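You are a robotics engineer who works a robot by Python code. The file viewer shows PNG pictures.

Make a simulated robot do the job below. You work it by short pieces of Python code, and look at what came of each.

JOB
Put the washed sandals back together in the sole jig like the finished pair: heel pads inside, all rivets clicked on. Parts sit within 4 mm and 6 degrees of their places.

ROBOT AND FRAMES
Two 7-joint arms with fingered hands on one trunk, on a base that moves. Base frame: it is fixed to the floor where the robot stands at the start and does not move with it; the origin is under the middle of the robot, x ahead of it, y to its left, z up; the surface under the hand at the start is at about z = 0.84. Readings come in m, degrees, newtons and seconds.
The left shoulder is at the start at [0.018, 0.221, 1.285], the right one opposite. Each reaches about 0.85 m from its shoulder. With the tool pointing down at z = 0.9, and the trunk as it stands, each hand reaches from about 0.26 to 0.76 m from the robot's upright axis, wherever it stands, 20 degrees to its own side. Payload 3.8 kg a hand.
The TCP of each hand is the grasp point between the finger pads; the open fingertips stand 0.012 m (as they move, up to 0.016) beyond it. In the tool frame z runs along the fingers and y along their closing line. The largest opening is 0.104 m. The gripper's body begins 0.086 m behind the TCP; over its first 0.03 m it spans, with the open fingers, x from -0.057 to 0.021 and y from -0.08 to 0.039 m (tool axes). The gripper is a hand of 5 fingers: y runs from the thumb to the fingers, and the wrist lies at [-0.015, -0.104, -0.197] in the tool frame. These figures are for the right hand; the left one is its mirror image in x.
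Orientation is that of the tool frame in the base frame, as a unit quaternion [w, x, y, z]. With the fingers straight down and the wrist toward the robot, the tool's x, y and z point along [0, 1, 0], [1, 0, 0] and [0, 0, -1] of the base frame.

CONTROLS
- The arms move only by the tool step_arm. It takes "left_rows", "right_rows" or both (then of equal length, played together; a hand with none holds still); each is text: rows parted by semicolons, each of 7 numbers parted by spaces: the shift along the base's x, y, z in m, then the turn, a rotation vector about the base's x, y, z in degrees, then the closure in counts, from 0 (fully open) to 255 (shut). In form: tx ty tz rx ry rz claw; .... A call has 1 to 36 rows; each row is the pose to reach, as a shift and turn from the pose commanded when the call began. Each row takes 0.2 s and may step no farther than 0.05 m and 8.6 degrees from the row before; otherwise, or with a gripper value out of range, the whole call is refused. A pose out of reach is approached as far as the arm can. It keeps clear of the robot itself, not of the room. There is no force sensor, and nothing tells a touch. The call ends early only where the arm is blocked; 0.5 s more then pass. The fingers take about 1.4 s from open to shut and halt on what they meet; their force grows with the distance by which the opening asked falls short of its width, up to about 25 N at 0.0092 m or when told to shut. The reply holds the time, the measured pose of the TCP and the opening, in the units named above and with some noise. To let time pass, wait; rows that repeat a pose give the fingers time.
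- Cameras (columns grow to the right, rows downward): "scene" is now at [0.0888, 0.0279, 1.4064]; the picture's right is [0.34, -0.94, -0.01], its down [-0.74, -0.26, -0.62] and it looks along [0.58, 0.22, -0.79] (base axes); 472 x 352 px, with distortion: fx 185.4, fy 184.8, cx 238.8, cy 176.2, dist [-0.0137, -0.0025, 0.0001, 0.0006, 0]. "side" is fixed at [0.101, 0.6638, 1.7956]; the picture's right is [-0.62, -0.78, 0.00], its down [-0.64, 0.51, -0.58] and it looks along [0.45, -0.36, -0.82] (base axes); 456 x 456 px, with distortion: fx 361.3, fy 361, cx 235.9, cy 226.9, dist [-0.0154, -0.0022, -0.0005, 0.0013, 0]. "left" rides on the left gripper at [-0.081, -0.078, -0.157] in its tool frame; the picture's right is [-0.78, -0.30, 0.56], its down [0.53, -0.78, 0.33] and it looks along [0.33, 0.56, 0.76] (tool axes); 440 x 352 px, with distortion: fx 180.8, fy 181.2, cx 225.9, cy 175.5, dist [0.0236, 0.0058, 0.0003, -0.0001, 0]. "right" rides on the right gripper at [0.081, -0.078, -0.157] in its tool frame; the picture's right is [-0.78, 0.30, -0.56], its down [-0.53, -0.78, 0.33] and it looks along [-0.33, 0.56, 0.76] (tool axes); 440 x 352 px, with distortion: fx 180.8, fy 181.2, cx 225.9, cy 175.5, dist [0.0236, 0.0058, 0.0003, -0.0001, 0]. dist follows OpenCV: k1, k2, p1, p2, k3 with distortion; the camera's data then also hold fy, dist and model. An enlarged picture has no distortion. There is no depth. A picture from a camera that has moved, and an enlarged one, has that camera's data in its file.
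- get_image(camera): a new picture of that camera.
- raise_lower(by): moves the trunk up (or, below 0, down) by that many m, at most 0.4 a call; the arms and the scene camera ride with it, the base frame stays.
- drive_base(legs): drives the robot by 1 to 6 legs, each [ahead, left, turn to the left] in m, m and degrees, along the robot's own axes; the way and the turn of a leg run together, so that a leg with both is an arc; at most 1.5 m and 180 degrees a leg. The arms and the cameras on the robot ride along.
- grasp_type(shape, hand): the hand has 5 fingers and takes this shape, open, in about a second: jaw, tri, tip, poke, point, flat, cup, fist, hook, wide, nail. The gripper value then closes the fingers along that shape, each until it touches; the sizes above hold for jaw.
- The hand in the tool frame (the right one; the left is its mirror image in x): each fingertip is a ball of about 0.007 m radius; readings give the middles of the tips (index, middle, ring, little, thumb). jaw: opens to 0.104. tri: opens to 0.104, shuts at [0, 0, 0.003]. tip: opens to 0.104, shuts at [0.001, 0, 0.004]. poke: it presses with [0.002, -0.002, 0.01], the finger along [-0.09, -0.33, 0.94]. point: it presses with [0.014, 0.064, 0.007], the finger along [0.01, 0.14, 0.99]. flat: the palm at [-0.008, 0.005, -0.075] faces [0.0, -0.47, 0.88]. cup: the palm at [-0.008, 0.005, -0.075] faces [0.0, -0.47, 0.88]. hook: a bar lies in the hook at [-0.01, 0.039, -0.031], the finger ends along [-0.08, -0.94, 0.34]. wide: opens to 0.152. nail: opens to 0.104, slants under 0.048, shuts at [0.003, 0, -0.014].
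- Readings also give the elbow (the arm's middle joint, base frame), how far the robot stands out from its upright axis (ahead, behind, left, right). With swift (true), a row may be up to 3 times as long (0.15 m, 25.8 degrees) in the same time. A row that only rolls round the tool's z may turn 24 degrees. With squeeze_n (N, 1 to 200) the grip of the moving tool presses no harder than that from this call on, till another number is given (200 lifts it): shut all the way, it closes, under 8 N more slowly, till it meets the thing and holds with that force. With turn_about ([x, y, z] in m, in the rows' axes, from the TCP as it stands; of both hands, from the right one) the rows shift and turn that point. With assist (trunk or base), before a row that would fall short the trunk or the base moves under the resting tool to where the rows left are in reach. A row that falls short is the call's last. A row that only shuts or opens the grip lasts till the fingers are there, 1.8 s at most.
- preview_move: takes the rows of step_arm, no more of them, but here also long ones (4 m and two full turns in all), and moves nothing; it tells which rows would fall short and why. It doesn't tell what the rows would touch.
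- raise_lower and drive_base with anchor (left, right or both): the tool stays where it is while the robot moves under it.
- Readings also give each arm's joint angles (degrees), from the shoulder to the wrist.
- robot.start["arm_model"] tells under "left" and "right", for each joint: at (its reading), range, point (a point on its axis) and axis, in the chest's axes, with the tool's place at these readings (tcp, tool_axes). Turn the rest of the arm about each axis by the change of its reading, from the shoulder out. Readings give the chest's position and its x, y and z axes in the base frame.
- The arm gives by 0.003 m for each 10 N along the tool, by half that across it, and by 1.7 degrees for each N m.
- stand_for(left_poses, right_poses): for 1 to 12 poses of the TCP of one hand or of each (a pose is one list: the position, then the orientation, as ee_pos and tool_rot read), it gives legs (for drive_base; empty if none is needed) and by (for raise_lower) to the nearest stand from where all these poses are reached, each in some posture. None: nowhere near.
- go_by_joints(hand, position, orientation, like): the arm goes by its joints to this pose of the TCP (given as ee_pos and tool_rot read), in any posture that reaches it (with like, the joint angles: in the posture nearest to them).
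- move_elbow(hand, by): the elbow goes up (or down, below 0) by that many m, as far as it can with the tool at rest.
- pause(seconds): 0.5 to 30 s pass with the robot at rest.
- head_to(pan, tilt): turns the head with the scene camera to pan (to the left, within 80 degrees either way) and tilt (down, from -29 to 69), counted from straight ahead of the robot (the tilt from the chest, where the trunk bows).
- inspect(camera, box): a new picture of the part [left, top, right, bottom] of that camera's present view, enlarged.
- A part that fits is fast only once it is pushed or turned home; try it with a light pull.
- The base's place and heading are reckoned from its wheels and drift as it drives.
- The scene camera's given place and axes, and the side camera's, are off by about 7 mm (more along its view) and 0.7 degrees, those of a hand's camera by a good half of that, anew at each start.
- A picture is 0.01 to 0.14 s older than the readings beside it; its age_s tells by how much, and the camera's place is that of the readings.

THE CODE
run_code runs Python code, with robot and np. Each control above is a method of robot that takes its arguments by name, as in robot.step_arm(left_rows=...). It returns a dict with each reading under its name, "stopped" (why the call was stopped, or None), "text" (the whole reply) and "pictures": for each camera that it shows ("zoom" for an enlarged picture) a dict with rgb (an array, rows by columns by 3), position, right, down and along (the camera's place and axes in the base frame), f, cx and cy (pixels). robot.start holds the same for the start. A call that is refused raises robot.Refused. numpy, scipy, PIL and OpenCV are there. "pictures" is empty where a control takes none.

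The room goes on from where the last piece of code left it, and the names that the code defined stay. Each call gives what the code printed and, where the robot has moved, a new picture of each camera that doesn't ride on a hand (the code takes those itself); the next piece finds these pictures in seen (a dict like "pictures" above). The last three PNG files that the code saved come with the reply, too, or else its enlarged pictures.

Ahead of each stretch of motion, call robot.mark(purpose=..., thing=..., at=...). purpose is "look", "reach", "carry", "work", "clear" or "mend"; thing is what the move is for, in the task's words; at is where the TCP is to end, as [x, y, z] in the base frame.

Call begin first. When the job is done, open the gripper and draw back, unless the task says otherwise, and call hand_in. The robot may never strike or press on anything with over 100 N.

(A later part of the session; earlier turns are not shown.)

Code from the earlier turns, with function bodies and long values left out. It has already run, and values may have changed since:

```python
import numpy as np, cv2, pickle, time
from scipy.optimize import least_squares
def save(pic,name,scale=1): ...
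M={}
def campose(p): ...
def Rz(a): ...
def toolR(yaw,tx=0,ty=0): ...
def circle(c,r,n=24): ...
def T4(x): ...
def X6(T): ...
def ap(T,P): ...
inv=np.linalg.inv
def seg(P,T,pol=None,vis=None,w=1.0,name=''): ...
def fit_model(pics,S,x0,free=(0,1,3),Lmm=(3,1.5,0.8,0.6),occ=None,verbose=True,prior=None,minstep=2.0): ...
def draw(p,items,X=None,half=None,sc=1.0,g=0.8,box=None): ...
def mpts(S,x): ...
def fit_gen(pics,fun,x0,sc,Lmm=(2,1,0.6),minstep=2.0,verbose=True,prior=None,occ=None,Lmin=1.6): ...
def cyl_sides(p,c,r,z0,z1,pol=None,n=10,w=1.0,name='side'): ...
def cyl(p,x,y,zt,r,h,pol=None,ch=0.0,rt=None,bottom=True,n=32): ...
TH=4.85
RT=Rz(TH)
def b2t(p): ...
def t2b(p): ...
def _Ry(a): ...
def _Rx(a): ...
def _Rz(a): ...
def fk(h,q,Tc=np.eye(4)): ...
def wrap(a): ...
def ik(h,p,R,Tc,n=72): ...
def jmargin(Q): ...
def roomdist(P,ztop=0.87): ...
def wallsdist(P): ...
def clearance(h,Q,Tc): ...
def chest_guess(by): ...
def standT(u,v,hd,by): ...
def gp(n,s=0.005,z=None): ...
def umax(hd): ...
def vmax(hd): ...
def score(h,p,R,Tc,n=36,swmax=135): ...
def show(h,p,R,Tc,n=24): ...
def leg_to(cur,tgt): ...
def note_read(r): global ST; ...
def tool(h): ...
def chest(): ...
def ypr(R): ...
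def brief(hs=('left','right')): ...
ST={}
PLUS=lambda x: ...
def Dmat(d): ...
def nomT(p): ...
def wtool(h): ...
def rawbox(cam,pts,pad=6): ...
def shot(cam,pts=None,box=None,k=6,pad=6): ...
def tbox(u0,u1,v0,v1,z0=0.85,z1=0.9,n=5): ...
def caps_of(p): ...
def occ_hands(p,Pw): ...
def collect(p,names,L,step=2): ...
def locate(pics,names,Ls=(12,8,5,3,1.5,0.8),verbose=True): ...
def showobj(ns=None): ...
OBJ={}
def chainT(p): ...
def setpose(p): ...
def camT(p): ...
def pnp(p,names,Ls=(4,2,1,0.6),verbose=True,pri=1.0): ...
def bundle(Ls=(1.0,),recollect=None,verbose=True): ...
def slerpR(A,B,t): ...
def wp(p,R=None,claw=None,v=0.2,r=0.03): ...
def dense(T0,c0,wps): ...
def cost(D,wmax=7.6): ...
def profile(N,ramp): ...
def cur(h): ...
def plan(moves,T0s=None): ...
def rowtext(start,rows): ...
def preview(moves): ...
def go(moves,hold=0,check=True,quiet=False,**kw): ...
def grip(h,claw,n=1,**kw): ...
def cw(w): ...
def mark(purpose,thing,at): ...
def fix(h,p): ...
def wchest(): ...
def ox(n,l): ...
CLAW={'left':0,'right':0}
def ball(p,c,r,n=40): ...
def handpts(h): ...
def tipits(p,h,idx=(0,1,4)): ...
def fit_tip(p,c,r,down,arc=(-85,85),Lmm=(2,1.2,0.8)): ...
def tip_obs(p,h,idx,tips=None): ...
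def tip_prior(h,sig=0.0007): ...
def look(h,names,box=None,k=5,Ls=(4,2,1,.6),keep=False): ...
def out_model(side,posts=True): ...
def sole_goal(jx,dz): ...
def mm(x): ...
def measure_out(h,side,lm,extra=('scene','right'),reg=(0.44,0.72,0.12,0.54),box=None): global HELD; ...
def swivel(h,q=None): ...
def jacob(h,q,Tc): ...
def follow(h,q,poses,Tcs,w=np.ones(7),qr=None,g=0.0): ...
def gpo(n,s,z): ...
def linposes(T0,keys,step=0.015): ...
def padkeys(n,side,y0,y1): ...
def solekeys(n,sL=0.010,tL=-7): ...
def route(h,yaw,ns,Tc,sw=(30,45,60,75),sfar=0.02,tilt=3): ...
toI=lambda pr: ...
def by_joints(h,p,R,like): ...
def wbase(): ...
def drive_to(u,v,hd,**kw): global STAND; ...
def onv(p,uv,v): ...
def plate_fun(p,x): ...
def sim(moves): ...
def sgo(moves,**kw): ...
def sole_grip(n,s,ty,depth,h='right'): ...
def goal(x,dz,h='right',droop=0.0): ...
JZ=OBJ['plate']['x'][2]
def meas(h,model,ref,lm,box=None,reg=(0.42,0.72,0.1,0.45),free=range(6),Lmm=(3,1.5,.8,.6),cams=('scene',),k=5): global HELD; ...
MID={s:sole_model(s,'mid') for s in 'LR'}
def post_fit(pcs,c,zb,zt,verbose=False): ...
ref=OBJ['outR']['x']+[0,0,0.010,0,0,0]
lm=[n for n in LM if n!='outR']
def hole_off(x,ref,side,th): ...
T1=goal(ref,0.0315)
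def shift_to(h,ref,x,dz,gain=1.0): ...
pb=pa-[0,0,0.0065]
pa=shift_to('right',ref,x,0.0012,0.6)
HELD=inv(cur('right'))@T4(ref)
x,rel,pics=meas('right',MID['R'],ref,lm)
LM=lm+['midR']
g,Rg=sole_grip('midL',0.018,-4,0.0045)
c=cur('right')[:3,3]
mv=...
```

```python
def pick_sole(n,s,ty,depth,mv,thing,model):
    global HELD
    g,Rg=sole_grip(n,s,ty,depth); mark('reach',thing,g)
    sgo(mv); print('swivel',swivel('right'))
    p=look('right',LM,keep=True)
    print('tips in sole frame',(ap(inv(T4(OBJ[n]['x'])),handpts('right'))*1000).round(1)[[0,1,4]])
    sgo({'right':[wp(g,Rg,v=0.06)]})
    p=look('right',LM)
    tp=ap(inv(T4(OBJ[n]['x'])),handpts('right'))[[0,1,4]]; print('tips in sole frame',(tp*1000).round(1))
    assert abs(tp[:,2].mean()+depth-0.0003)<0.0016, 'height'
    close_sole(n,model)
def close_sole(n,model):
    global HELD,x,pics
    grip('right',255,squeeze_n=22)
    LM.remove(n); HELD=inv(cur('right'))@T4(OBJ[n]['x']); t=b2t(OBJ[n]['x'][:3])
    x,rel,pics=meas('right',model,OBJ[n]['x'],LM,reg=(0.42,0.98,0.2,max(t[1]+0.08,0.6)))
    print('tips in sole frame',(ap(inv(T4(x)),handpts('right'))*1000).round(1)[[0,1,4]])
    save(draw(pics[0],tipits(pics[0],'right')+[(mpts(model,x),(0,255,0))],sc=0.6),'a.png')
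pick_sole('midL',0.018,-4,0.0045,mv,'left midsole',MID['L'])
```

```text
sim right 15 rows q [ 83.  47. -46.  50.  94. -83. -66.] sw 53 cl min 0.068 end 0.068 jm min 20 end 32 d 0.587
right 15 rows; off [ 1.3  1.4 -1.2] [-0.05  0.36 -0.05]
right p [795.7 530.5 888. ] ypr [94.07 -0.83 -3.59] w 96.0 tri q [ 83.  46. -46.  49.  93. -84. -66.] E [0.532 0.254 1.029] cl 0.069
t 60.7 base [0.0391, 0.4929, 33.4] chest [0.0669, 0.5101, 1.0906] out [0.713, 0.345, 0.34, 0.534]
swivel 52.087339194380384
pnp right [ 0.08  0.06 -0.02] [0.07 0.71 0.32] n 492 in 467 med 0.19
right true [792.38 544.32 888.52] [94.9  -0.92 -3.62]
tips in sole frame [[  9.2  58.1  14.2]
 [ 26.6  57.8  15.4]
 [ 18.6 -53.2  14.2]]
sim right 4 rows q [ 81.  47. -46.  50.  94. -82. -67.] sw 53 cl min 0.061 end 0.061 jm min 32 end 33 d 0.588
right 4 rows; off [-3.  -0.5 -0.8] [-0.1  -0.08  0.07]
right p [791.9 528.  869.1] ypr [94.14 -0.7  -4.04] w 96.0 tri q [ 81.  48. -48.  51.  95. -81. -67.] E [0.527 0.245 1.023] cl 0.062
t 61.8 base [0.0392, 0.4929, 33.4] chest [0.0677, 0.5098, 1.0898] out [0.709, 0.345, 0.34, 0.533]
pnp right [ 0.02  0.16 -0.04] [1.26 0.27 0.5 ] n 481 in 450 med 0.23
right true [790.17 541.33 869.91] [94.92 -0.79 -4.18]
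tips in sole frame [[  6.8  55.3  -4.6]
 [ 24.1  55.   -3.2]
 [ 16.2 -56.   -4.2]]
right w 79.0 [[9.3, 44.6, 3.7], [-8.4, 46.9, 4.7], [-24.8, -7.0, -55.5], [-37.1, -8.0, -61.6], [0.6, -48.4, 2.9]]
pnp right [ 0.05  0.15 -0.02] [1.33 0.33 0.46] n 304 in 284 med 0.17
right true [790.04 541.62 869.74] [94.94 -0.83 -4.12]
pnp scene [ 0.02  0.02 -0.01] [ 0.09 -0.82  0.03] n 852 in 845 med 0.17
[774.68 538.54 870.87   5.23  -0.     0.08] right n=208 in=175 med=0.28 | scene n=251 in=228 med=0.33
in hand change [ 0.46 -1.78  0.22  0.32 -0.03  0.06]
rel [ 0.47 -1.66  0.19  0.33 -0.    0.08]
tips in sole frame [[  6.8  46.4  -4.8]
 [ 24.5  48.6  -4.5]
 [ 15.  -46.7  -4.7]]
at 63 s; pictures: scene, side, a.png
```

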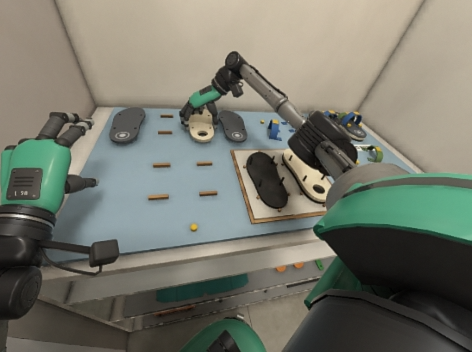

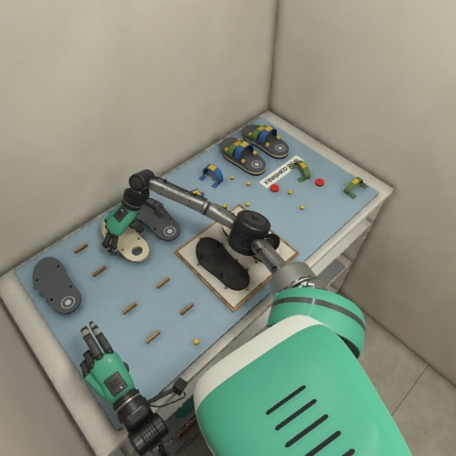

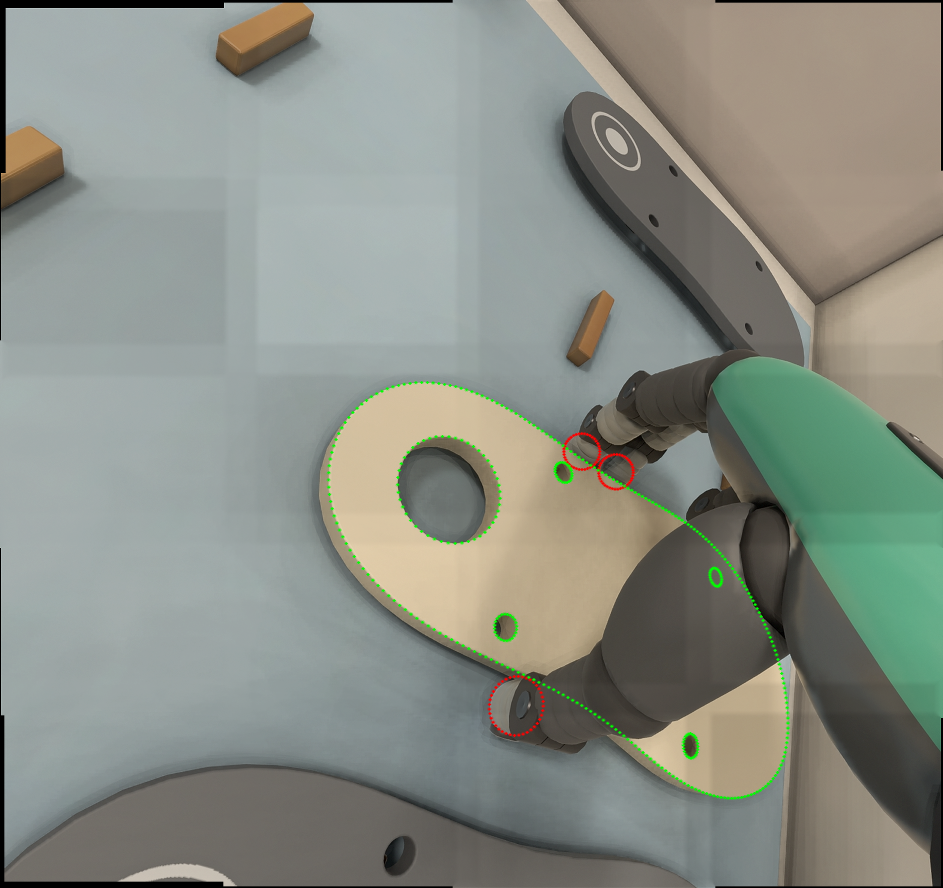

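```python
ref=OBJ['outL']['x']+[0,0,0.010,0,0,0]
Tg=goal(ref+np.r_[t2b([0,-0.0015,0]),0,0,0],0.035,droop=0.5); c=cur('right')[:3,3]
mark('carry','left midsole',goal(ref,0.001)[:3,3])
sgo({'right':[wp(c+[-0.004,0,0.03],v=0.12,r=0.015),wp([c[0]-0.04,c[1]-0.03,0.928],r=0.03),wp([*Tg[:2,3],0.928],Tg[:3,:3],r=0.015),wp(Tg[:3,3],Tg[:3,:3],v=0.08)]}); print('swivel',swivel('right'))
lm=[n for n in LM if n!='outL']
x,rel,pics=meas('right',MID['L'],ref,lm,Lmm=(4,3,1.5,.8,.6),reg=(0.42,0.72,0.1,0.5)); o_=hole_off(x,ref,'L',0.01)
for q in pics: fit_model([q],MID['L'],x,free=(0,1,3),occ=occ_hands,Lmm=(1,.6))
save(draw(pics[0],[(mpts(MID['L'],x),(0,255,0)),(mpts(out_model('L')(pics[0],OBJ['outL']['x']),OBJ['outL']['x']),(255,0,0))],sc=0.7),'a.png')
save(draw(pics[1],[(mpts(MID['L'],x),(0,255,0))],X=x[:3],half=250,sc=1.5),'b.png')
```

```text
sim right 13 rows q [ 66. 127. -62. 126. 141. -55. -75.] sw 101 cl min 0.063 end 0.166 jm min 18 end 18 d 0.334
right 13 rows; off [ 2.  -1.   2.3] [-0.05  0.22 -0.09]
right p [532.7 348.  912.9] ypr [93.56 -0.69 -4.36] w 75.2 tri q [ 69. 126. -63. 126. 139. -57. -72.] E [0.27  0.049 1.174] cl 0.169
t 66.2 base [0.0392, 0.4929, 33.4] chest [0.0685, 0.5109, 1.088] out [0.56, 0.345, 0.34, 0.541]
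swivel 98.0519533409399
pnp right [ 0.05  0.07 -0.03] [ 0.77  0.87 -0.9 ] n 249 in 203 med 0.26
right true [532.74 358.29 912.16] [94.38 -0.76 -4.42]
pnp scene [-0.02  0.05 -0.01] [ 0.49 -0.62 -0.11] n 511 in 506 med 0.17
[518.02 357.53 913.57   4.52   0.2    1.2 ] right n=190 in=155 med=0.29 | scene n=281 in=275 med=0.21
in hand change [ 0.85  2.11  0.36 -0.15  0.28  1.42]
rel [ 2.15  0.   36.93 -0.21  0.2   1.2 ]
holes off [[2.05, 0.04], [1.84, 0.04], [2.05, -0.27], [1.8, -0.27]] height [37.  36.8 35.2 35. ]
[518.   357.58 913.57   4.64   0.2    1.2 ] right n=190 in=164 med=0.26
[518.07 357.49 913.57   4.46   0.2    1.2 ] scene n=282 in=276 med=0.19
at 66 s; pictures: scene, side, a.png, b.png
```

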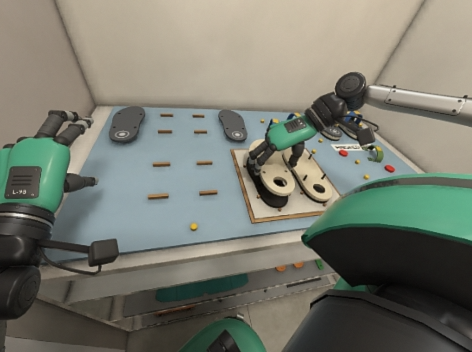

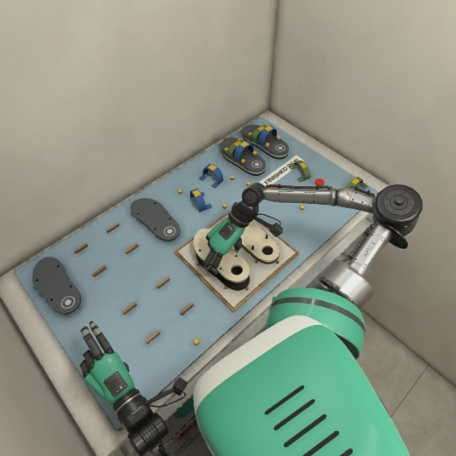

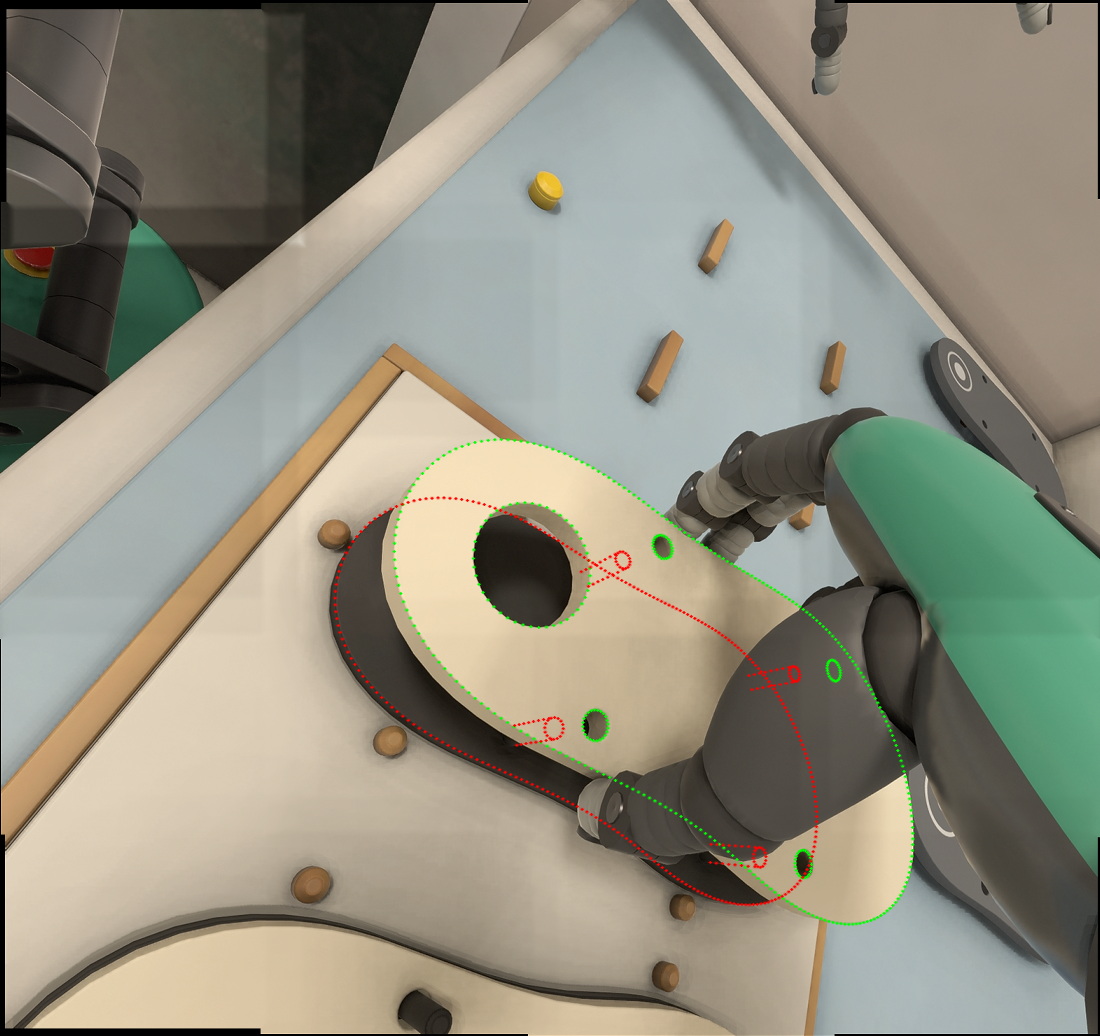

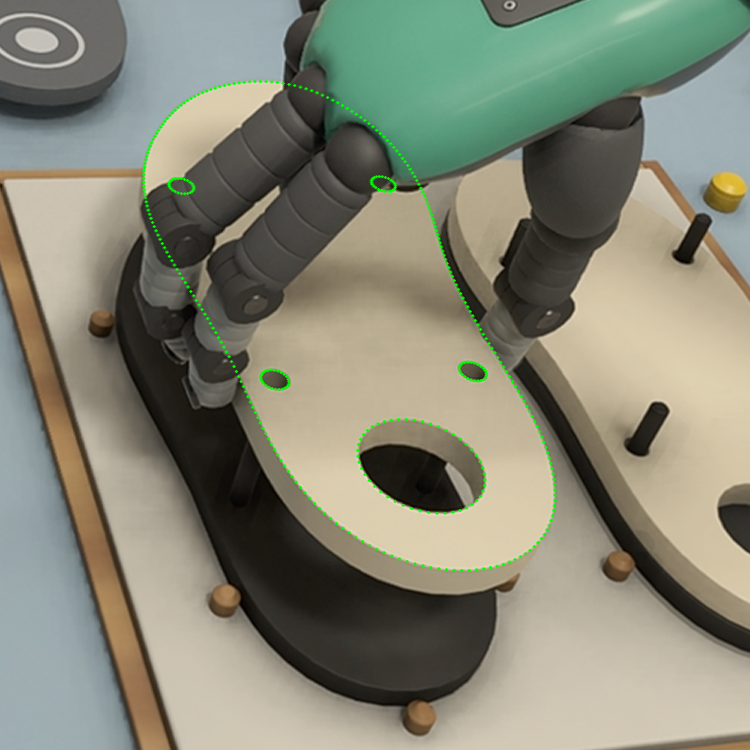

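```python
def thread(h,model,ref,lm,side,th,tip,reg,tol=0.00085,end=0.0012,H=None):
    """tip: height of the post tips over the part's final underside"""
    global x,rel,pics
    for i in range(3):
        T1=goal(ref,tip+0.0028,h); go({h:[wp(T1[:3,3],T1[:3,:3],v=0.03)]})
        x,rel,pics=meas(h,model,ref,lm,reg=reg); o_=hole_off(x,ref,side,th)
        if np.linalg.norm(o_[:,:2],axis=1).max()<tol: break
    else: raise RuntimeError('not lined up')
    pa=shift_to(h,ref,x,tip+0.001,0.8); pb=shift_to(h,ref,x,tip-0.005,0.8); pc=shift_to(h,ref,x,end,0.8)
    return pa,pb,pc
reg=(0.42,0.72,0.1,0.5)
pa,pb,pc=thread('right',MID['L'],ref,lm,'L',0.01,0.029,reg)
go({'right':[wp(pa,v=0.02,r=0.001),wp(pb,v=0.025,r=0.001),wp(pc,v=0.045)]})
x,rel,pics=meas('right',MID['L'],ref,lm,reg=reg); o_=hole_off(x,ref,'L',0.01)
save(draw(pics[0],[],sc=0.6),'a.png')
```

```text
right 2 rows; off [ 0.8  0.9 -1.8] [-0.07 -0.08  0.24]
right p [531.4 348.8 906.2] ypr [94.03 -0.42 -5.64] w 75.2 tri q [ 69. 126. -65. 127. 138. -55. -74.] E [0.265 0.049 1.169] cl 0.162
t 66.9 base [0.0391, 0.4929, 33.4] chest [0.0687, 0.5109, 1.088] out [0.56, 0.345, 0.34, 0.538]
pnp right [ 0.06  0.01 -0.05] [ 0.11 -0.57 -0.41] n 261 in 228 med 0.25
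right true [530.61 357.61 905.87] [94.89 -0.45 -5.66]
pnp scene [-0.02  0.06 -0.01] [ 0.46 -0.61 -0.06] n 492 in 485 med 0.15
[515.84 356.62 907.12   4.98  -0.16   0.02] right n=192 in=142 med=0.39 | scene n=282 in=271 med=0.26
in hand change [-0.04 -0.1   0.17 -0.02 -0.05  0.06]
rel [-0.09 -0.72 30.49  0.26 -0.16  0.02]
holes off [[-0.23, -0.75], [0.04, -0.75], [-0.24, -0.37], [0.06, -0.37]] height [30.4 30.6 30.4 30.6]
right 6 rows; off [ 0.  -1.2 -0.7] [-0.01 -0.03  0.02]
right p [531.4 348.  876.2] ypr [94.05 -0.41 -5.67] w 75.1 tri q [ 68. 125. -69. 128. 136. -51. -75.] E [0.275 0.049 1.169] cl 0.133
t 68.3 base [0.0392, 0.4929, 33.4] chest [0.0688, 0.5108, 1.088] out [0.56, 0.345, 0.34, 0.537]
pnp right [ 0.1  -0.05  0.01] [-0.6   1.17  1.37] n 278 in 261 med 0.16
right true [529.74 358.56 877.56] [94.91 -0.45 -5.6 ]
pnp scene [-0.03  0.05 -0.01] [ 0.56 -0.62 -0.07] n 448 in 441 med 0.16
[515.08 357.88 878.11   4.85   0.15  -0.53] right n=181 in=150 med=0.33 | scene n=269 in=259 med=0.23
in hand change [ 0.14  0.31 -0.72 -0.15  0.31 -0.61]
rel [-0.75  0.6   1.47  0.13  0.15 -0.53]
holes off [[-0.72, 0.62], [-0.59, 0.62], [-0.73, 0.81], [-0.58, 0.81]] height [1.5 1.4 2.3 2.2]
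at 68 s; pictures: scene, side, a.png
```

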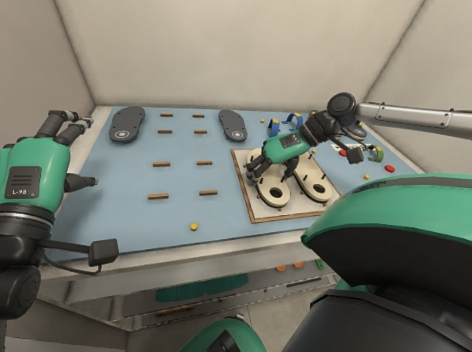

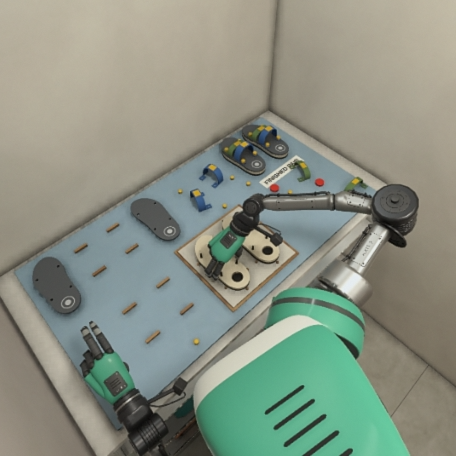

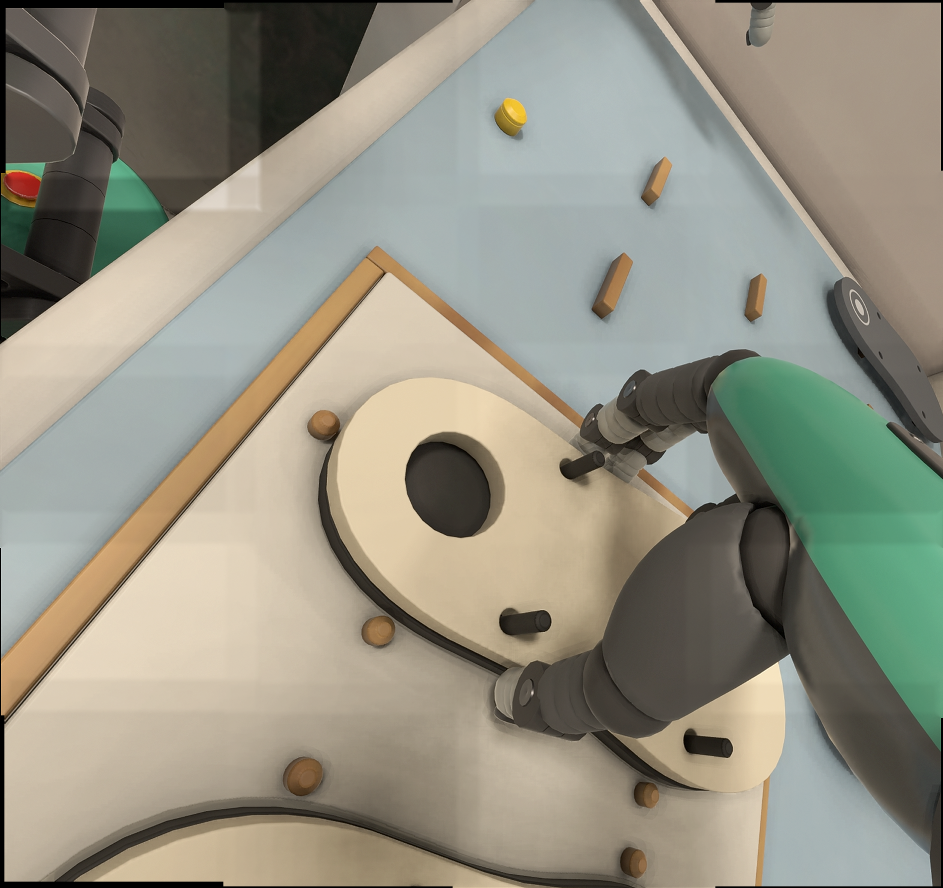

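```python
mark('clear','left midsole',cur('right')[:3,3]+[0,0,0.05])
grip('right',cw(0.096))
HELD=inv(cur('right'))@T4(ref); x,rel,pics=meas('right',MID['L'],ref,lm,reg=reg)
OBJ['midL']['x']=np.r_[x[:4],0,0]; LM=lm+['midL']
MATZ=JZ-0.008; print('mat',MATZ)
c=cur('right')
for y1,y2 in((30,0),(45,15),(15,-15),(0,-30),(60,30)):
    keys=[];labs=[]
    up=lambda p:np.r_[p[:2],0.93]
    keys=[(up(c[:3,3]),c[:3,:3])];labs=['up']
    for n,side,y in(('pad1','L',y1),('pad2','R',y2)):
        a=OBJ[n]['x'][:3]+[0,0,0.004]; b=ox('mid'+side,[-0.034,0,0.013]); R0,R1=toolR(TH+y),toolR(TH+90)
        keys+=[(up(a),R0),(a,R0),(up(a),R0),(up(b),R1),(b,R1),(up(b),R1)]; labs+=['',n,'','','heel'+side,'']
    g,Rg=sole_grip('insR',0.02,-4,0.004); keys+=[(up(g),Rg),(g,Rg)]; labs+=['','insR']
    ps_,idx=linposes((c[:3,3],c[:3,:3]),keys,0.02); Tc=wchest(); Q=follow('right',ST['right_joint angles'],ps_,Tc); cl=clearance('right',Q,Tc); jm=jmargin(Q)
    print(y1,y2,'min cl %.3f jm %.0f'%(cl.min(),jm.min()),' '.join('%s:%.0f/%.0f/%.0f/%.2f'%(l,swivel('right',Q[i]),cl[i]*1000,jm[i],ik('right',*ps_[i],Tc,4)[1]) for l,i in zip(labs,idx) if l))
```

```text
right w 96.3 [[9.0, 54.8, 3.8], [-7.9, 54.5, 3.7], [-24.7, -7.7, -57.1], [-35.6, -7.9, -63.3], [0.4, -56.2, 3.3]]
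pnp right [ 0.1  -0.05  0.01] [-0.57  1.11  1.37] n 278 in 262 med 0.19
right true [529.8  358.57 877.27] [94.93 -0.42 -5.63]
pnp scene [-0.02  0.06 -0.01] [ 0.47 -0.63 -0.04] n 451 in 441 med 0.17
[515.09 357.86 876.52   4.63   0.17   0.07] right n=199 in=168 med=0.33 | scene n=262 in=253 med=0.23
in hand change [-0.76  0.64 -0.11 -0.1   0.17  0.07]
rel [-0.74  0.58 -0.11 -0.09  0.17  0.07]
mat 0.8503359894213622
30 0 min cl 0.068 jm 1 up:97/186/17/0.33 pad1:106/122/15/0.55 heelL:101/146/10/0.30 pad2:111/92/13/0.56 heelR:98/145/10/0.37 insR:56/68/29/0.59
45 15 min cl 0.066 jm 3 up:97/186/17/0.33 pad1:103/120/14/0.58 heelL:101/146/10/0.30 pad2:106/68/12/0.59 heelR:98/145/10/0.37 insR:56/67/29/0.59
15 -15 min cl 0.071 jm 0 up:97/186/17/0.33 pad1:111/125/17/0.52 heelL:101/146/10/0.30 pad2:117/116/17/0.54 heelR:96/145/10/0.37 insR:59/71/30/0.59
0 -30 min cl 0.080 jm 0 up:97/186/17/0.33 pad1:120/130/19/0.50 heelL:101/146/10/0.30 pad2:125/129/15/0.51 heelR:90/145/11/0.37 insR:65/80/32/0.59
60 30 min cl 0.045 jm 5 up:97/186/17/0.33 pad1:100/120/16/0.60 heelL:101/146/10/0.30 pad2:104/48/11/0.62 heelR:98/145/10/0.37 insR:56/67/29/0.59
at 70 s; pictures: scene, side, 1370_zoom.png, 1371_zoom.png, 1372_zoom.png
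```

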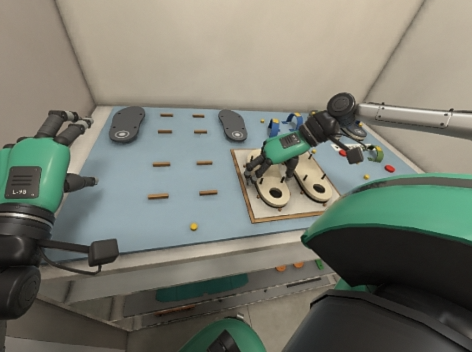

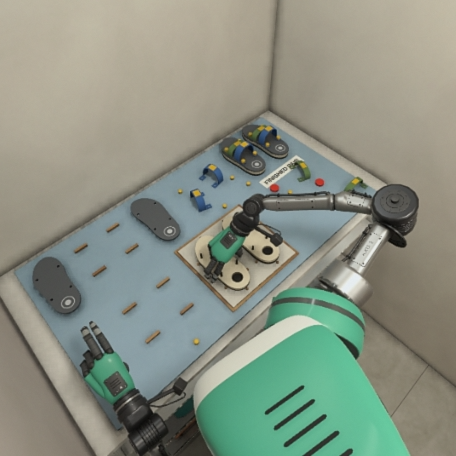

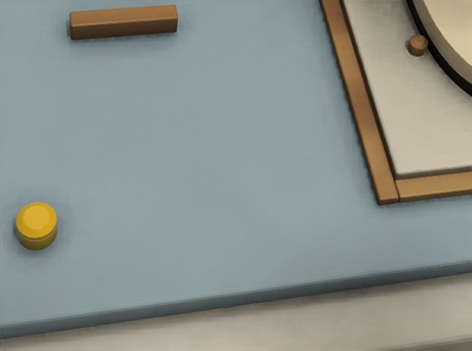

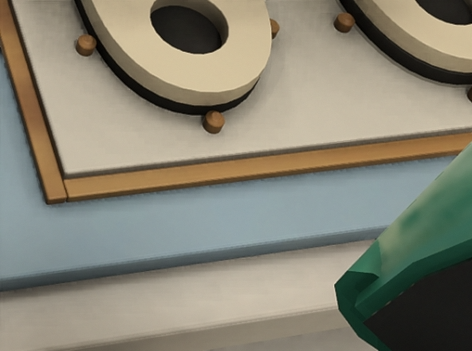

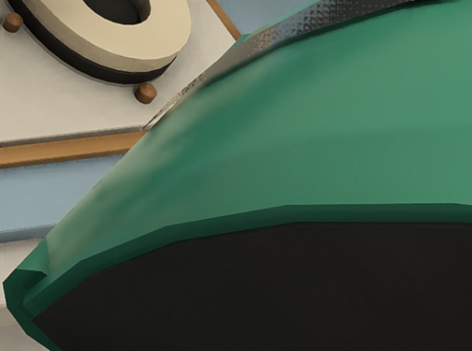

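```python
c=cur('right')[:3,3]; a=OBJ['pad1']['x'][:3]; Rp=toolR(TH+45,-1,0)
mark('reach','heel pad',a+[0,0,0.004])
sgo({'right':[wp([c[0],c[1],0.93],claw=CLAW['right'],v=0.15,r=0.022),wp([a[0],a[1],0.93],Rp,cw(0.048),r=0.03),wp([a[0],a[1],a[2]+0.024],Rp,v=0.12)]}); print(ST['right_fingertips'],swivel('right'))
p=look('right',LM,box=[20,0,350,320],keep=True)
def pad_fun(p,x): return cyl(p,x[0],x[1],x[2],0.0158,0.0093,pol=[-1,1,1],ch=0.0006,n=48)
y=fit_gen([p],lambda p,x:pad_fun(p,[x[0],x[1],a[2]]),a[:2],[1e-3]*2,occ=occ_hands); print(a)
y2=fit_gen([p,M['right0'],M['scene0']],lambda p,x:cyl(p,*x[:3],x[3],x[4],pol=[-1,1,1],ch=0.0006,n=48),[*a,0.0158,0.0093],[1e-3]*5,occ=occ_hands)
print((handpts('right')-np.r_[y,a[2]])@Rp*1000)
save(draw(p,tipits(p,'right')+[(np.vstack([s['P'] for s in pad_fun(p,np.r_[y,a[2]])]),(0,255,0))],sc=0.8),'a.png')
```

```text
sim right 15 rows q [ 69. 111. -79.  56. 149. -71. -81.] sw 101 cl min 0.138 end 0.138 jm min 15 end 15 d 0.575
right 15 rows; off [-0.7  0.3  1. ] [-0.04 -0.33 -0.2 ]
right p [676.3  19.1 884.7] ypr [48.79 -1.21 -0.35] w 47.7 tri q [ 77. 111. -82.  57. 144. -71. -79.] E [0.33  0.048 1.116] cl 0.137
t 73.3 base [0.0392, 0.4929, 33.4] chest [0.0686, 0.5109, 1.0883] out [0.56, 0.345, 0.34, 0.84]
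[[0.01, 0.0306, 0.004], [-0.0092, 0.0311, 0.0038], [-0.0252, -0.0074, -0.0547], [-0.0358, -0.0083, -0.0613], [0.0, -0.0323, 0.0025]] 95.36240038471239
pnp right [ 0.06 -0.02 -0.06] [ 0.09  0.71 -0.61] n 471 in 431 med 0.29
right true [680.16  31.28 884.09] [49.67 -1.23 -0.36]
[680.42  31.69] right 35/60 0.54
[0.6803 0.0315 0.8606]
[680.5   31.7  860.59  15.69   8.3 ] right 60/63 0.20 | right 65/65 0.12 | scene 66/66 0.09
[[  9.8152  30.5671 -19.5601]
 [ -9.3846  31.0072 -19.8826]
 [-24.8986  -7.7712 -78.3296]
 [-35.4541  -8.7297 -84.9924]
 [  0.0172 -32.3688 -20.8748]]
at 73 s; pictures: scene, side, a.png
```

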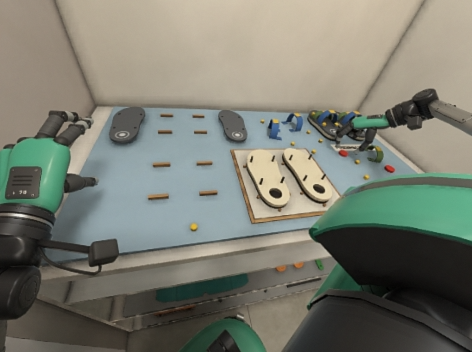

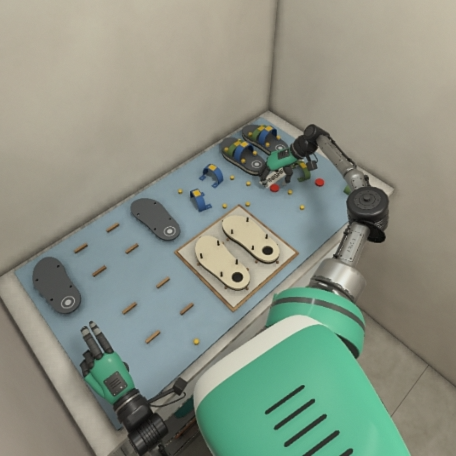

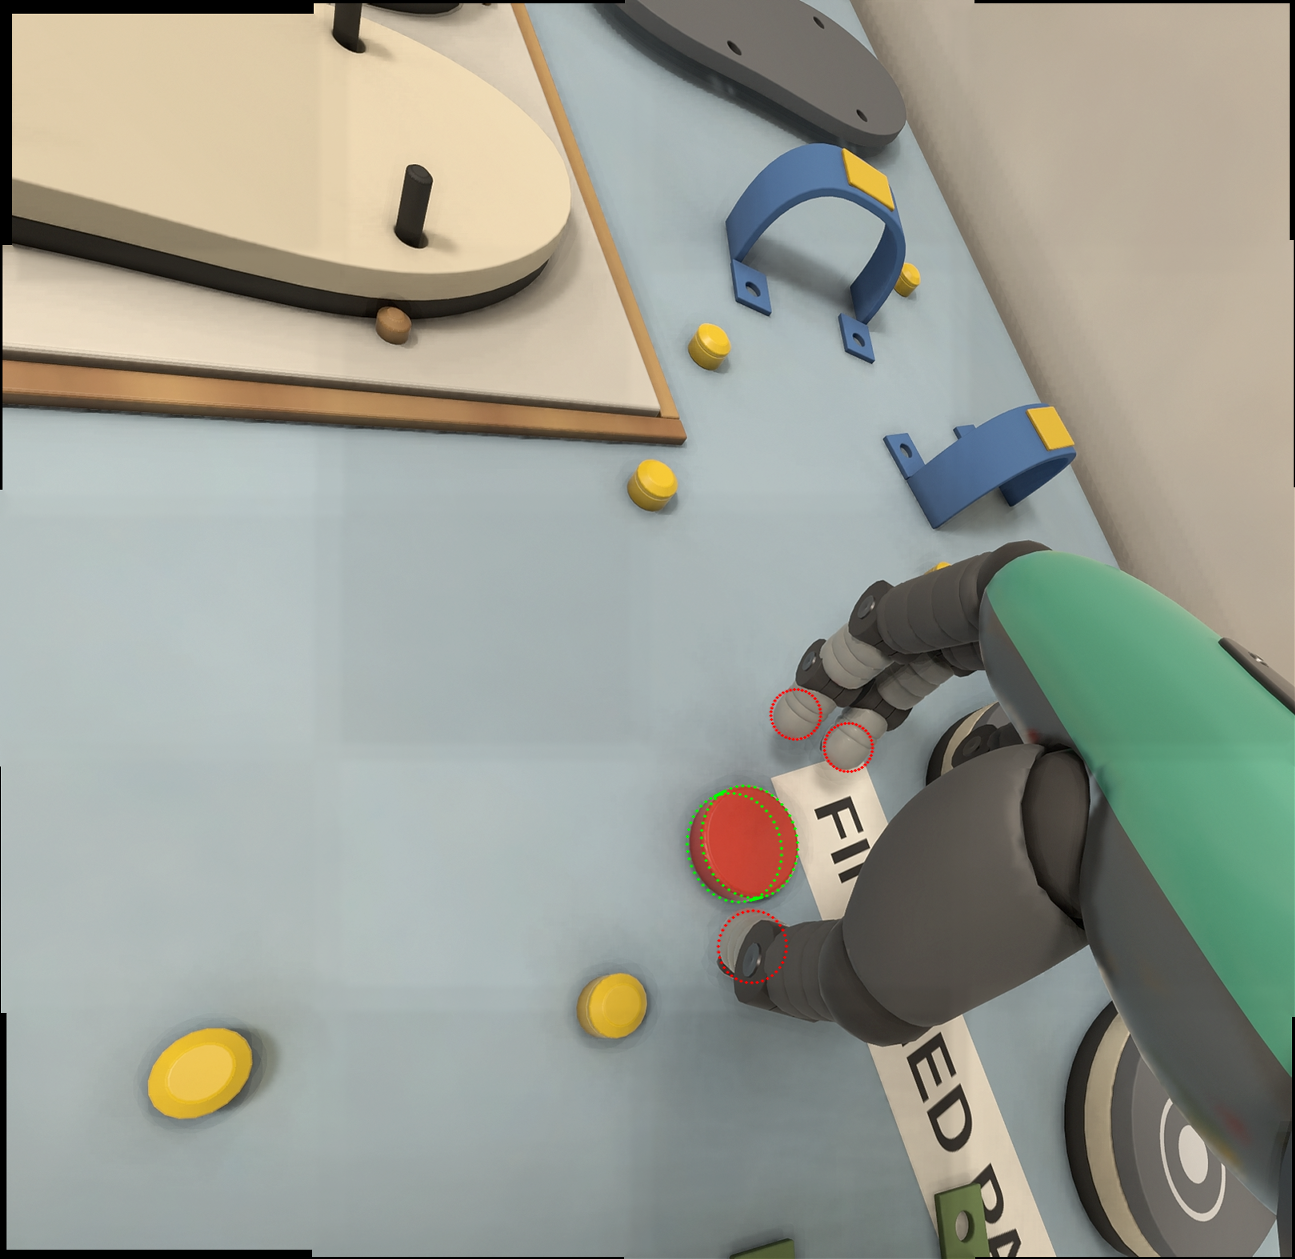

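```python
def pad_meas(pics,c0,h=0.0083):
    return fit_gen(pics,lambda p,x:cyl(p,*x[:3],0.0157,h,pol=[-1,1,1],ch=0.0006,n=48),c0,[1e-3]*3,occ=occ_hands,Lmm=(2.5,1.5,.8,.6))
Rp=toolR(TH+45,-1.6,0); g=y2[:3]+[0,0,-0.0013]-Rp@[0,0.0005,0.0033]
go({'right':[wp(g,Rp,v=0.06)]})
p=look('right',LM,box=[20,0,350,320])
tp=(handpts('right')-y2[:3])[[0,1,4]]@Rz(TH+45); print('tips',(tp*1000).round(1))
assert -0.0032<tp[:,2].mean()<0.0003
grip('right',255,squeeze_n=10)
p=look('right',LM,box=[20,0,350,320])
y=pad_meas([p],y2[:3]); print('tips',((handpts('right')-y)[[0,1,4]]@Rz(TH+45)*1000).round(1))
HELD=inv(cur('right'))@T4(np.r_[y,TH+45])
save(draw(p,tipits(p,'right'),X=y,half=250,sc=1.6),'a.png')
```

```text
right 4 rows; off [-1.7  2.1  0.5] [-0.17 -0.03 -0.08]
right p [674.6  21.2 863.6] ypr [48.9  -1.47 -0.13] w 48.1 tri q [ 79. 110. -86.  57. 146. -69. -81.] E [0.33  0.047 1.112] cl 0.117
t 74.6 base [0.0392, 0.4929, 33.4] chest [0.0681, 0.5109, 1.0883] out [0.56, 0.345, 0.34, 0.839]
pnp right [0.04 0.03 0.03] [0.87 0.38 0.32] n 339 in 316 med 0.31
right true [679.26  32.88 864.01] [49.68 -1.52 -0.12]
tips [[ 30.8  11.6   0.2]
 [ 31.3  -7.6   0.5]
 [-31.7   0.5  -0.8]]
right w 22.4 [[9.1, 13.3, 4.3], [-9.2, 16.2, 4.7], [-25.3, -6.8, -56.3], [-35.8, -8.3, -61.3], [-0.4, -26.4, 2.9]]
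pnp right [ 0.1  -0.04  0.03] [-0.2   1.35  0.79] n 339 in 314 med 0.34
right true [678.97  32.8  864.57] [49.62 -1.45 -0.11]
[695.12  29.14 837.98] right 12/17 0.41
tips [[  5.8  23.7  22.6]
 [  8.7   5.4  22.3]
 [-33.9  14.4  23. ]]
at 76 s; pictures: scene, side, a.png
```

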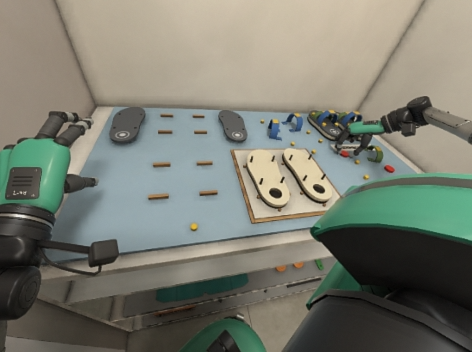

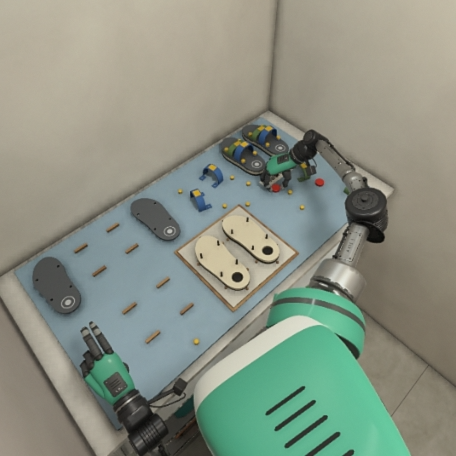

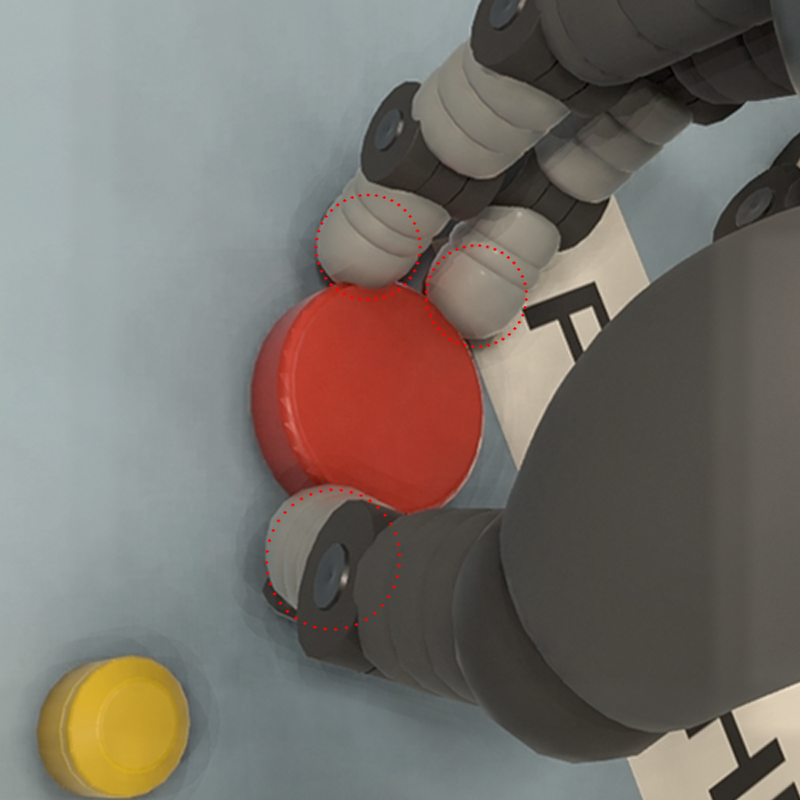

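```python
def pad_guess(h='right'):
    t=np.array(ST[h+'_fingertips']); a,b,c=t[0],t[1],t[4]
    f=lambda x:[np.hypot(*(a[:2]-x))-0.0215,np.hypot(*(b[:2]-x))-0.0215,np.hypot(*(c[:2]-x))-0.022]
    return least_squares(f,[0,-0.003]).x
def pad_model(p,x):
    T=T4(x); C=ap(inv(T),campose(p)[1]); pp={'Rc':np.eye(3),'Cc':C,'position':C}
    return [seg(*circle([0,0,-0.0008],0.0157,64),pol=[-1,1,1],vis='back',name='top'),seg(*circle([0,0,-0.0085],0.0157,64),pol=[-1,1,1],vis='front',name='bot')]+cyl_sides(pp,(0,0),0.0157,-0.0075,-0.002,[-1,1,1],n=5)
def occ_tips(p,Pw):
    C=campose(p)[1]; m=np.zeros(len(Pw),bool); d=Pw-C; L=np.linalg.norm(d,axis=1); d=d/L[:,None]
    if '_caps' not in p: p['_caps']=caps_of(p)
    for a,b,r in p['_caps']:
        r=r*0.85
        for t in np.linspace(0,1,max(2,int(np.linalg.norm(b-a)/r*2)+1)):
            c=a+t*(b-a)-C; s=d@c; m|=(s>0)&(s<L+0.1*r)&(c@c-s*s<r*r)
    return m
c0=ap(cur('right'),np.r_[pad_guess(),0.004]); c0[2]=y2[2]
sdp=shot('side',c0+np.array([[.05,.05,0],[-.05,-.05,0]]),k=6); pnp(sdp,LM,pri=0.3)
x=fit_model([p,sdp],pad_model,np.r_[c0,0],free=(0,1),occ=occ_tips,Lmm=(3,2,1,.6)); print(c0)
print('tips',((handpts('right')-x[:3])[[0,1,4]]@Rz(TH+45)*1000).round(1))
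x[3]=TH+45; HELD=inv(cur('right'))@T4(x)
save(np.hstack([draw(p,[(mpts(pad_model(p,x),x),(0,255,0))],X=x[:3],half=150,sc=2),draw(sdp,[(mpts(pad_model(sdp,x),x),(0,255,0))],X=x[:3],half=75,sc=4)]),'a.png')
```

```text
pnp side [-0. -0. -0.] [ 0.01 -0.03 -0.01] n 130 in 129 med 0.12
[677.24  29.44 860.59   0.     0.     0.  ] right n=44 in=40 med=0.19 | side n=44 in=43 med=0.31
[0.6785 0.0275 0.8606]
tips [[ 17.1   9.9  -0. ]
 [ 20.   -8.4  -0.3]
 [-22.6   0.5   0.4]]
at 76 s; pictures: a.png
```

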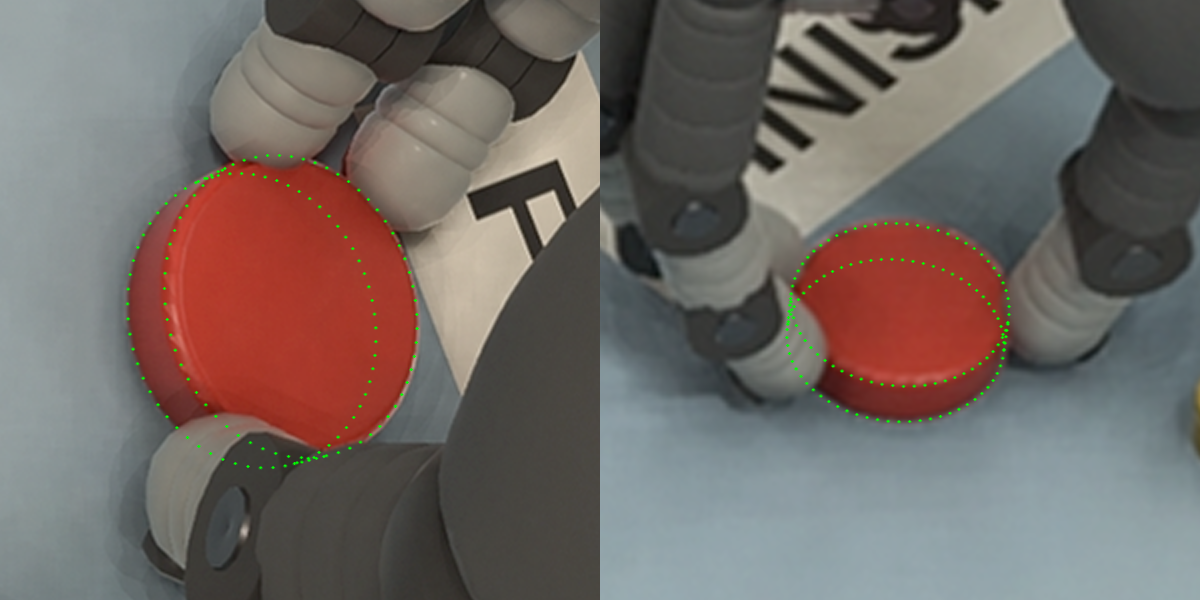

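```python
def heel_ref(side): return np.r_[ox('mid'+side,[-0.0339,0.0004*(1 if side=='R' else -1),0]),TH+90,0,0]
ref=heel_ref('L'); Tg=goal(ref,0.0145); c=cur('right')[:3,3]
mark('carry','heel pad',goal(ref,0.008)[:3,3])
sgo({'right':[wp([c[0],c[1],0.925],v=0.12,r=0.025),wp([*Tg[:2,3],0.925],Tg[:3,:3],r=0.02),wp(Tg[:3,3],Tg[:3,:3],v=0.08)]}); print(ST['right_fingertips'],swivel('right'))
def pad_check(side,free=range(6),Lmm=(3,2,1,.6)):
    global HELD,x,pics
    lm=list(LM); p=look('right',lm,box=[30,20,350,320],k=6); ps=shot('scene',tbox(0.42,0.72,0.1,0.5),k=6); pnp(ps,lm); pics=[p,ps]
    x0=X6(cur('right')@HELD)
    x=fit_model(pics,pad_model,x0,free=[i for i in free if i!=3],occ=occ_tips,Lmm=Lmm,prior=[.003,.003,.003,1,2,2]); print('in hand change',mm(x-x0)); HELD=inv(cur('right'))@T4(x)
    b=ap(T4(x),[0,0,-0.0095])-heel_ref(side)[:3]; print('underside from pocket',(b@RT*1000).round(2),'tilt',x[4:].round(1))
    save(np.hstack([draw(p,[(mpts(pad_model(p,x),x),(0,255,0))],X=x[:3],half=240,sc=1.5),draw(ps,[(mpts(pad_model(ps,x),x),(0,255,0))],X=x[:3],half=120,sc=3)]),'a.png')
    return b
b=pad_check('L')
```

```text
sim right 16 rows q [ 78. 130. -73. 134. 136. -59. -70.] sw 96 cl min 0.121 end 0.148 jm min 10 end 10 d 0.300
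right 16 rows; off [-0.8 -0.8 -0.2] [0.36 0.52 0.26]
right p [480.7 347.5 893.4] ypr [94.03 -1.74  0.37] w 20.6 tri q [ 79. 129. -75. 133. 136. -59. -70.] E [0.24  0.043 1.158] cl 0.148
t 80.0 base [0.0391, 0.4929, 33.4] chest [0.0672, 0.5095, 1.0919] out [0.56, 0.345, 0.34, 0.525]
[[0.0091, 0.0133, 0.0043], [-0.0092, 0.0162, 0.0047], [-0.0246, -0.004, -0.0659], [-0.0371, -0.0061, -0.0706], [-0.0009, -0.0231, 0.0028]] 94.7690155675316
pnp right [0.05 0.05 0.02] [ 1.09 -0.3   0.51] n 346 in 318 med 0.29
right true [481.03 355.88 894.04] [94.82 -1.81  0.36]
pnp scene [-0.01  0.04 -0.02] [ 0.41 -0.62 -0.06] n 589 in 580 med 0.20
[483.24 354.22 889.43  95.05   0.12   0.5 ] right n=30 in=27 med=0.15 | scene n=34 in=21 med=0.31
in hand change [ 1.07  1.91 -0.6   0.   -0.35  0.87]
underside from pocket [ 1.84 -0.75  3.41] tilt [0.1 0.5]
at 80 s; pictures: scene, side, a.png
```

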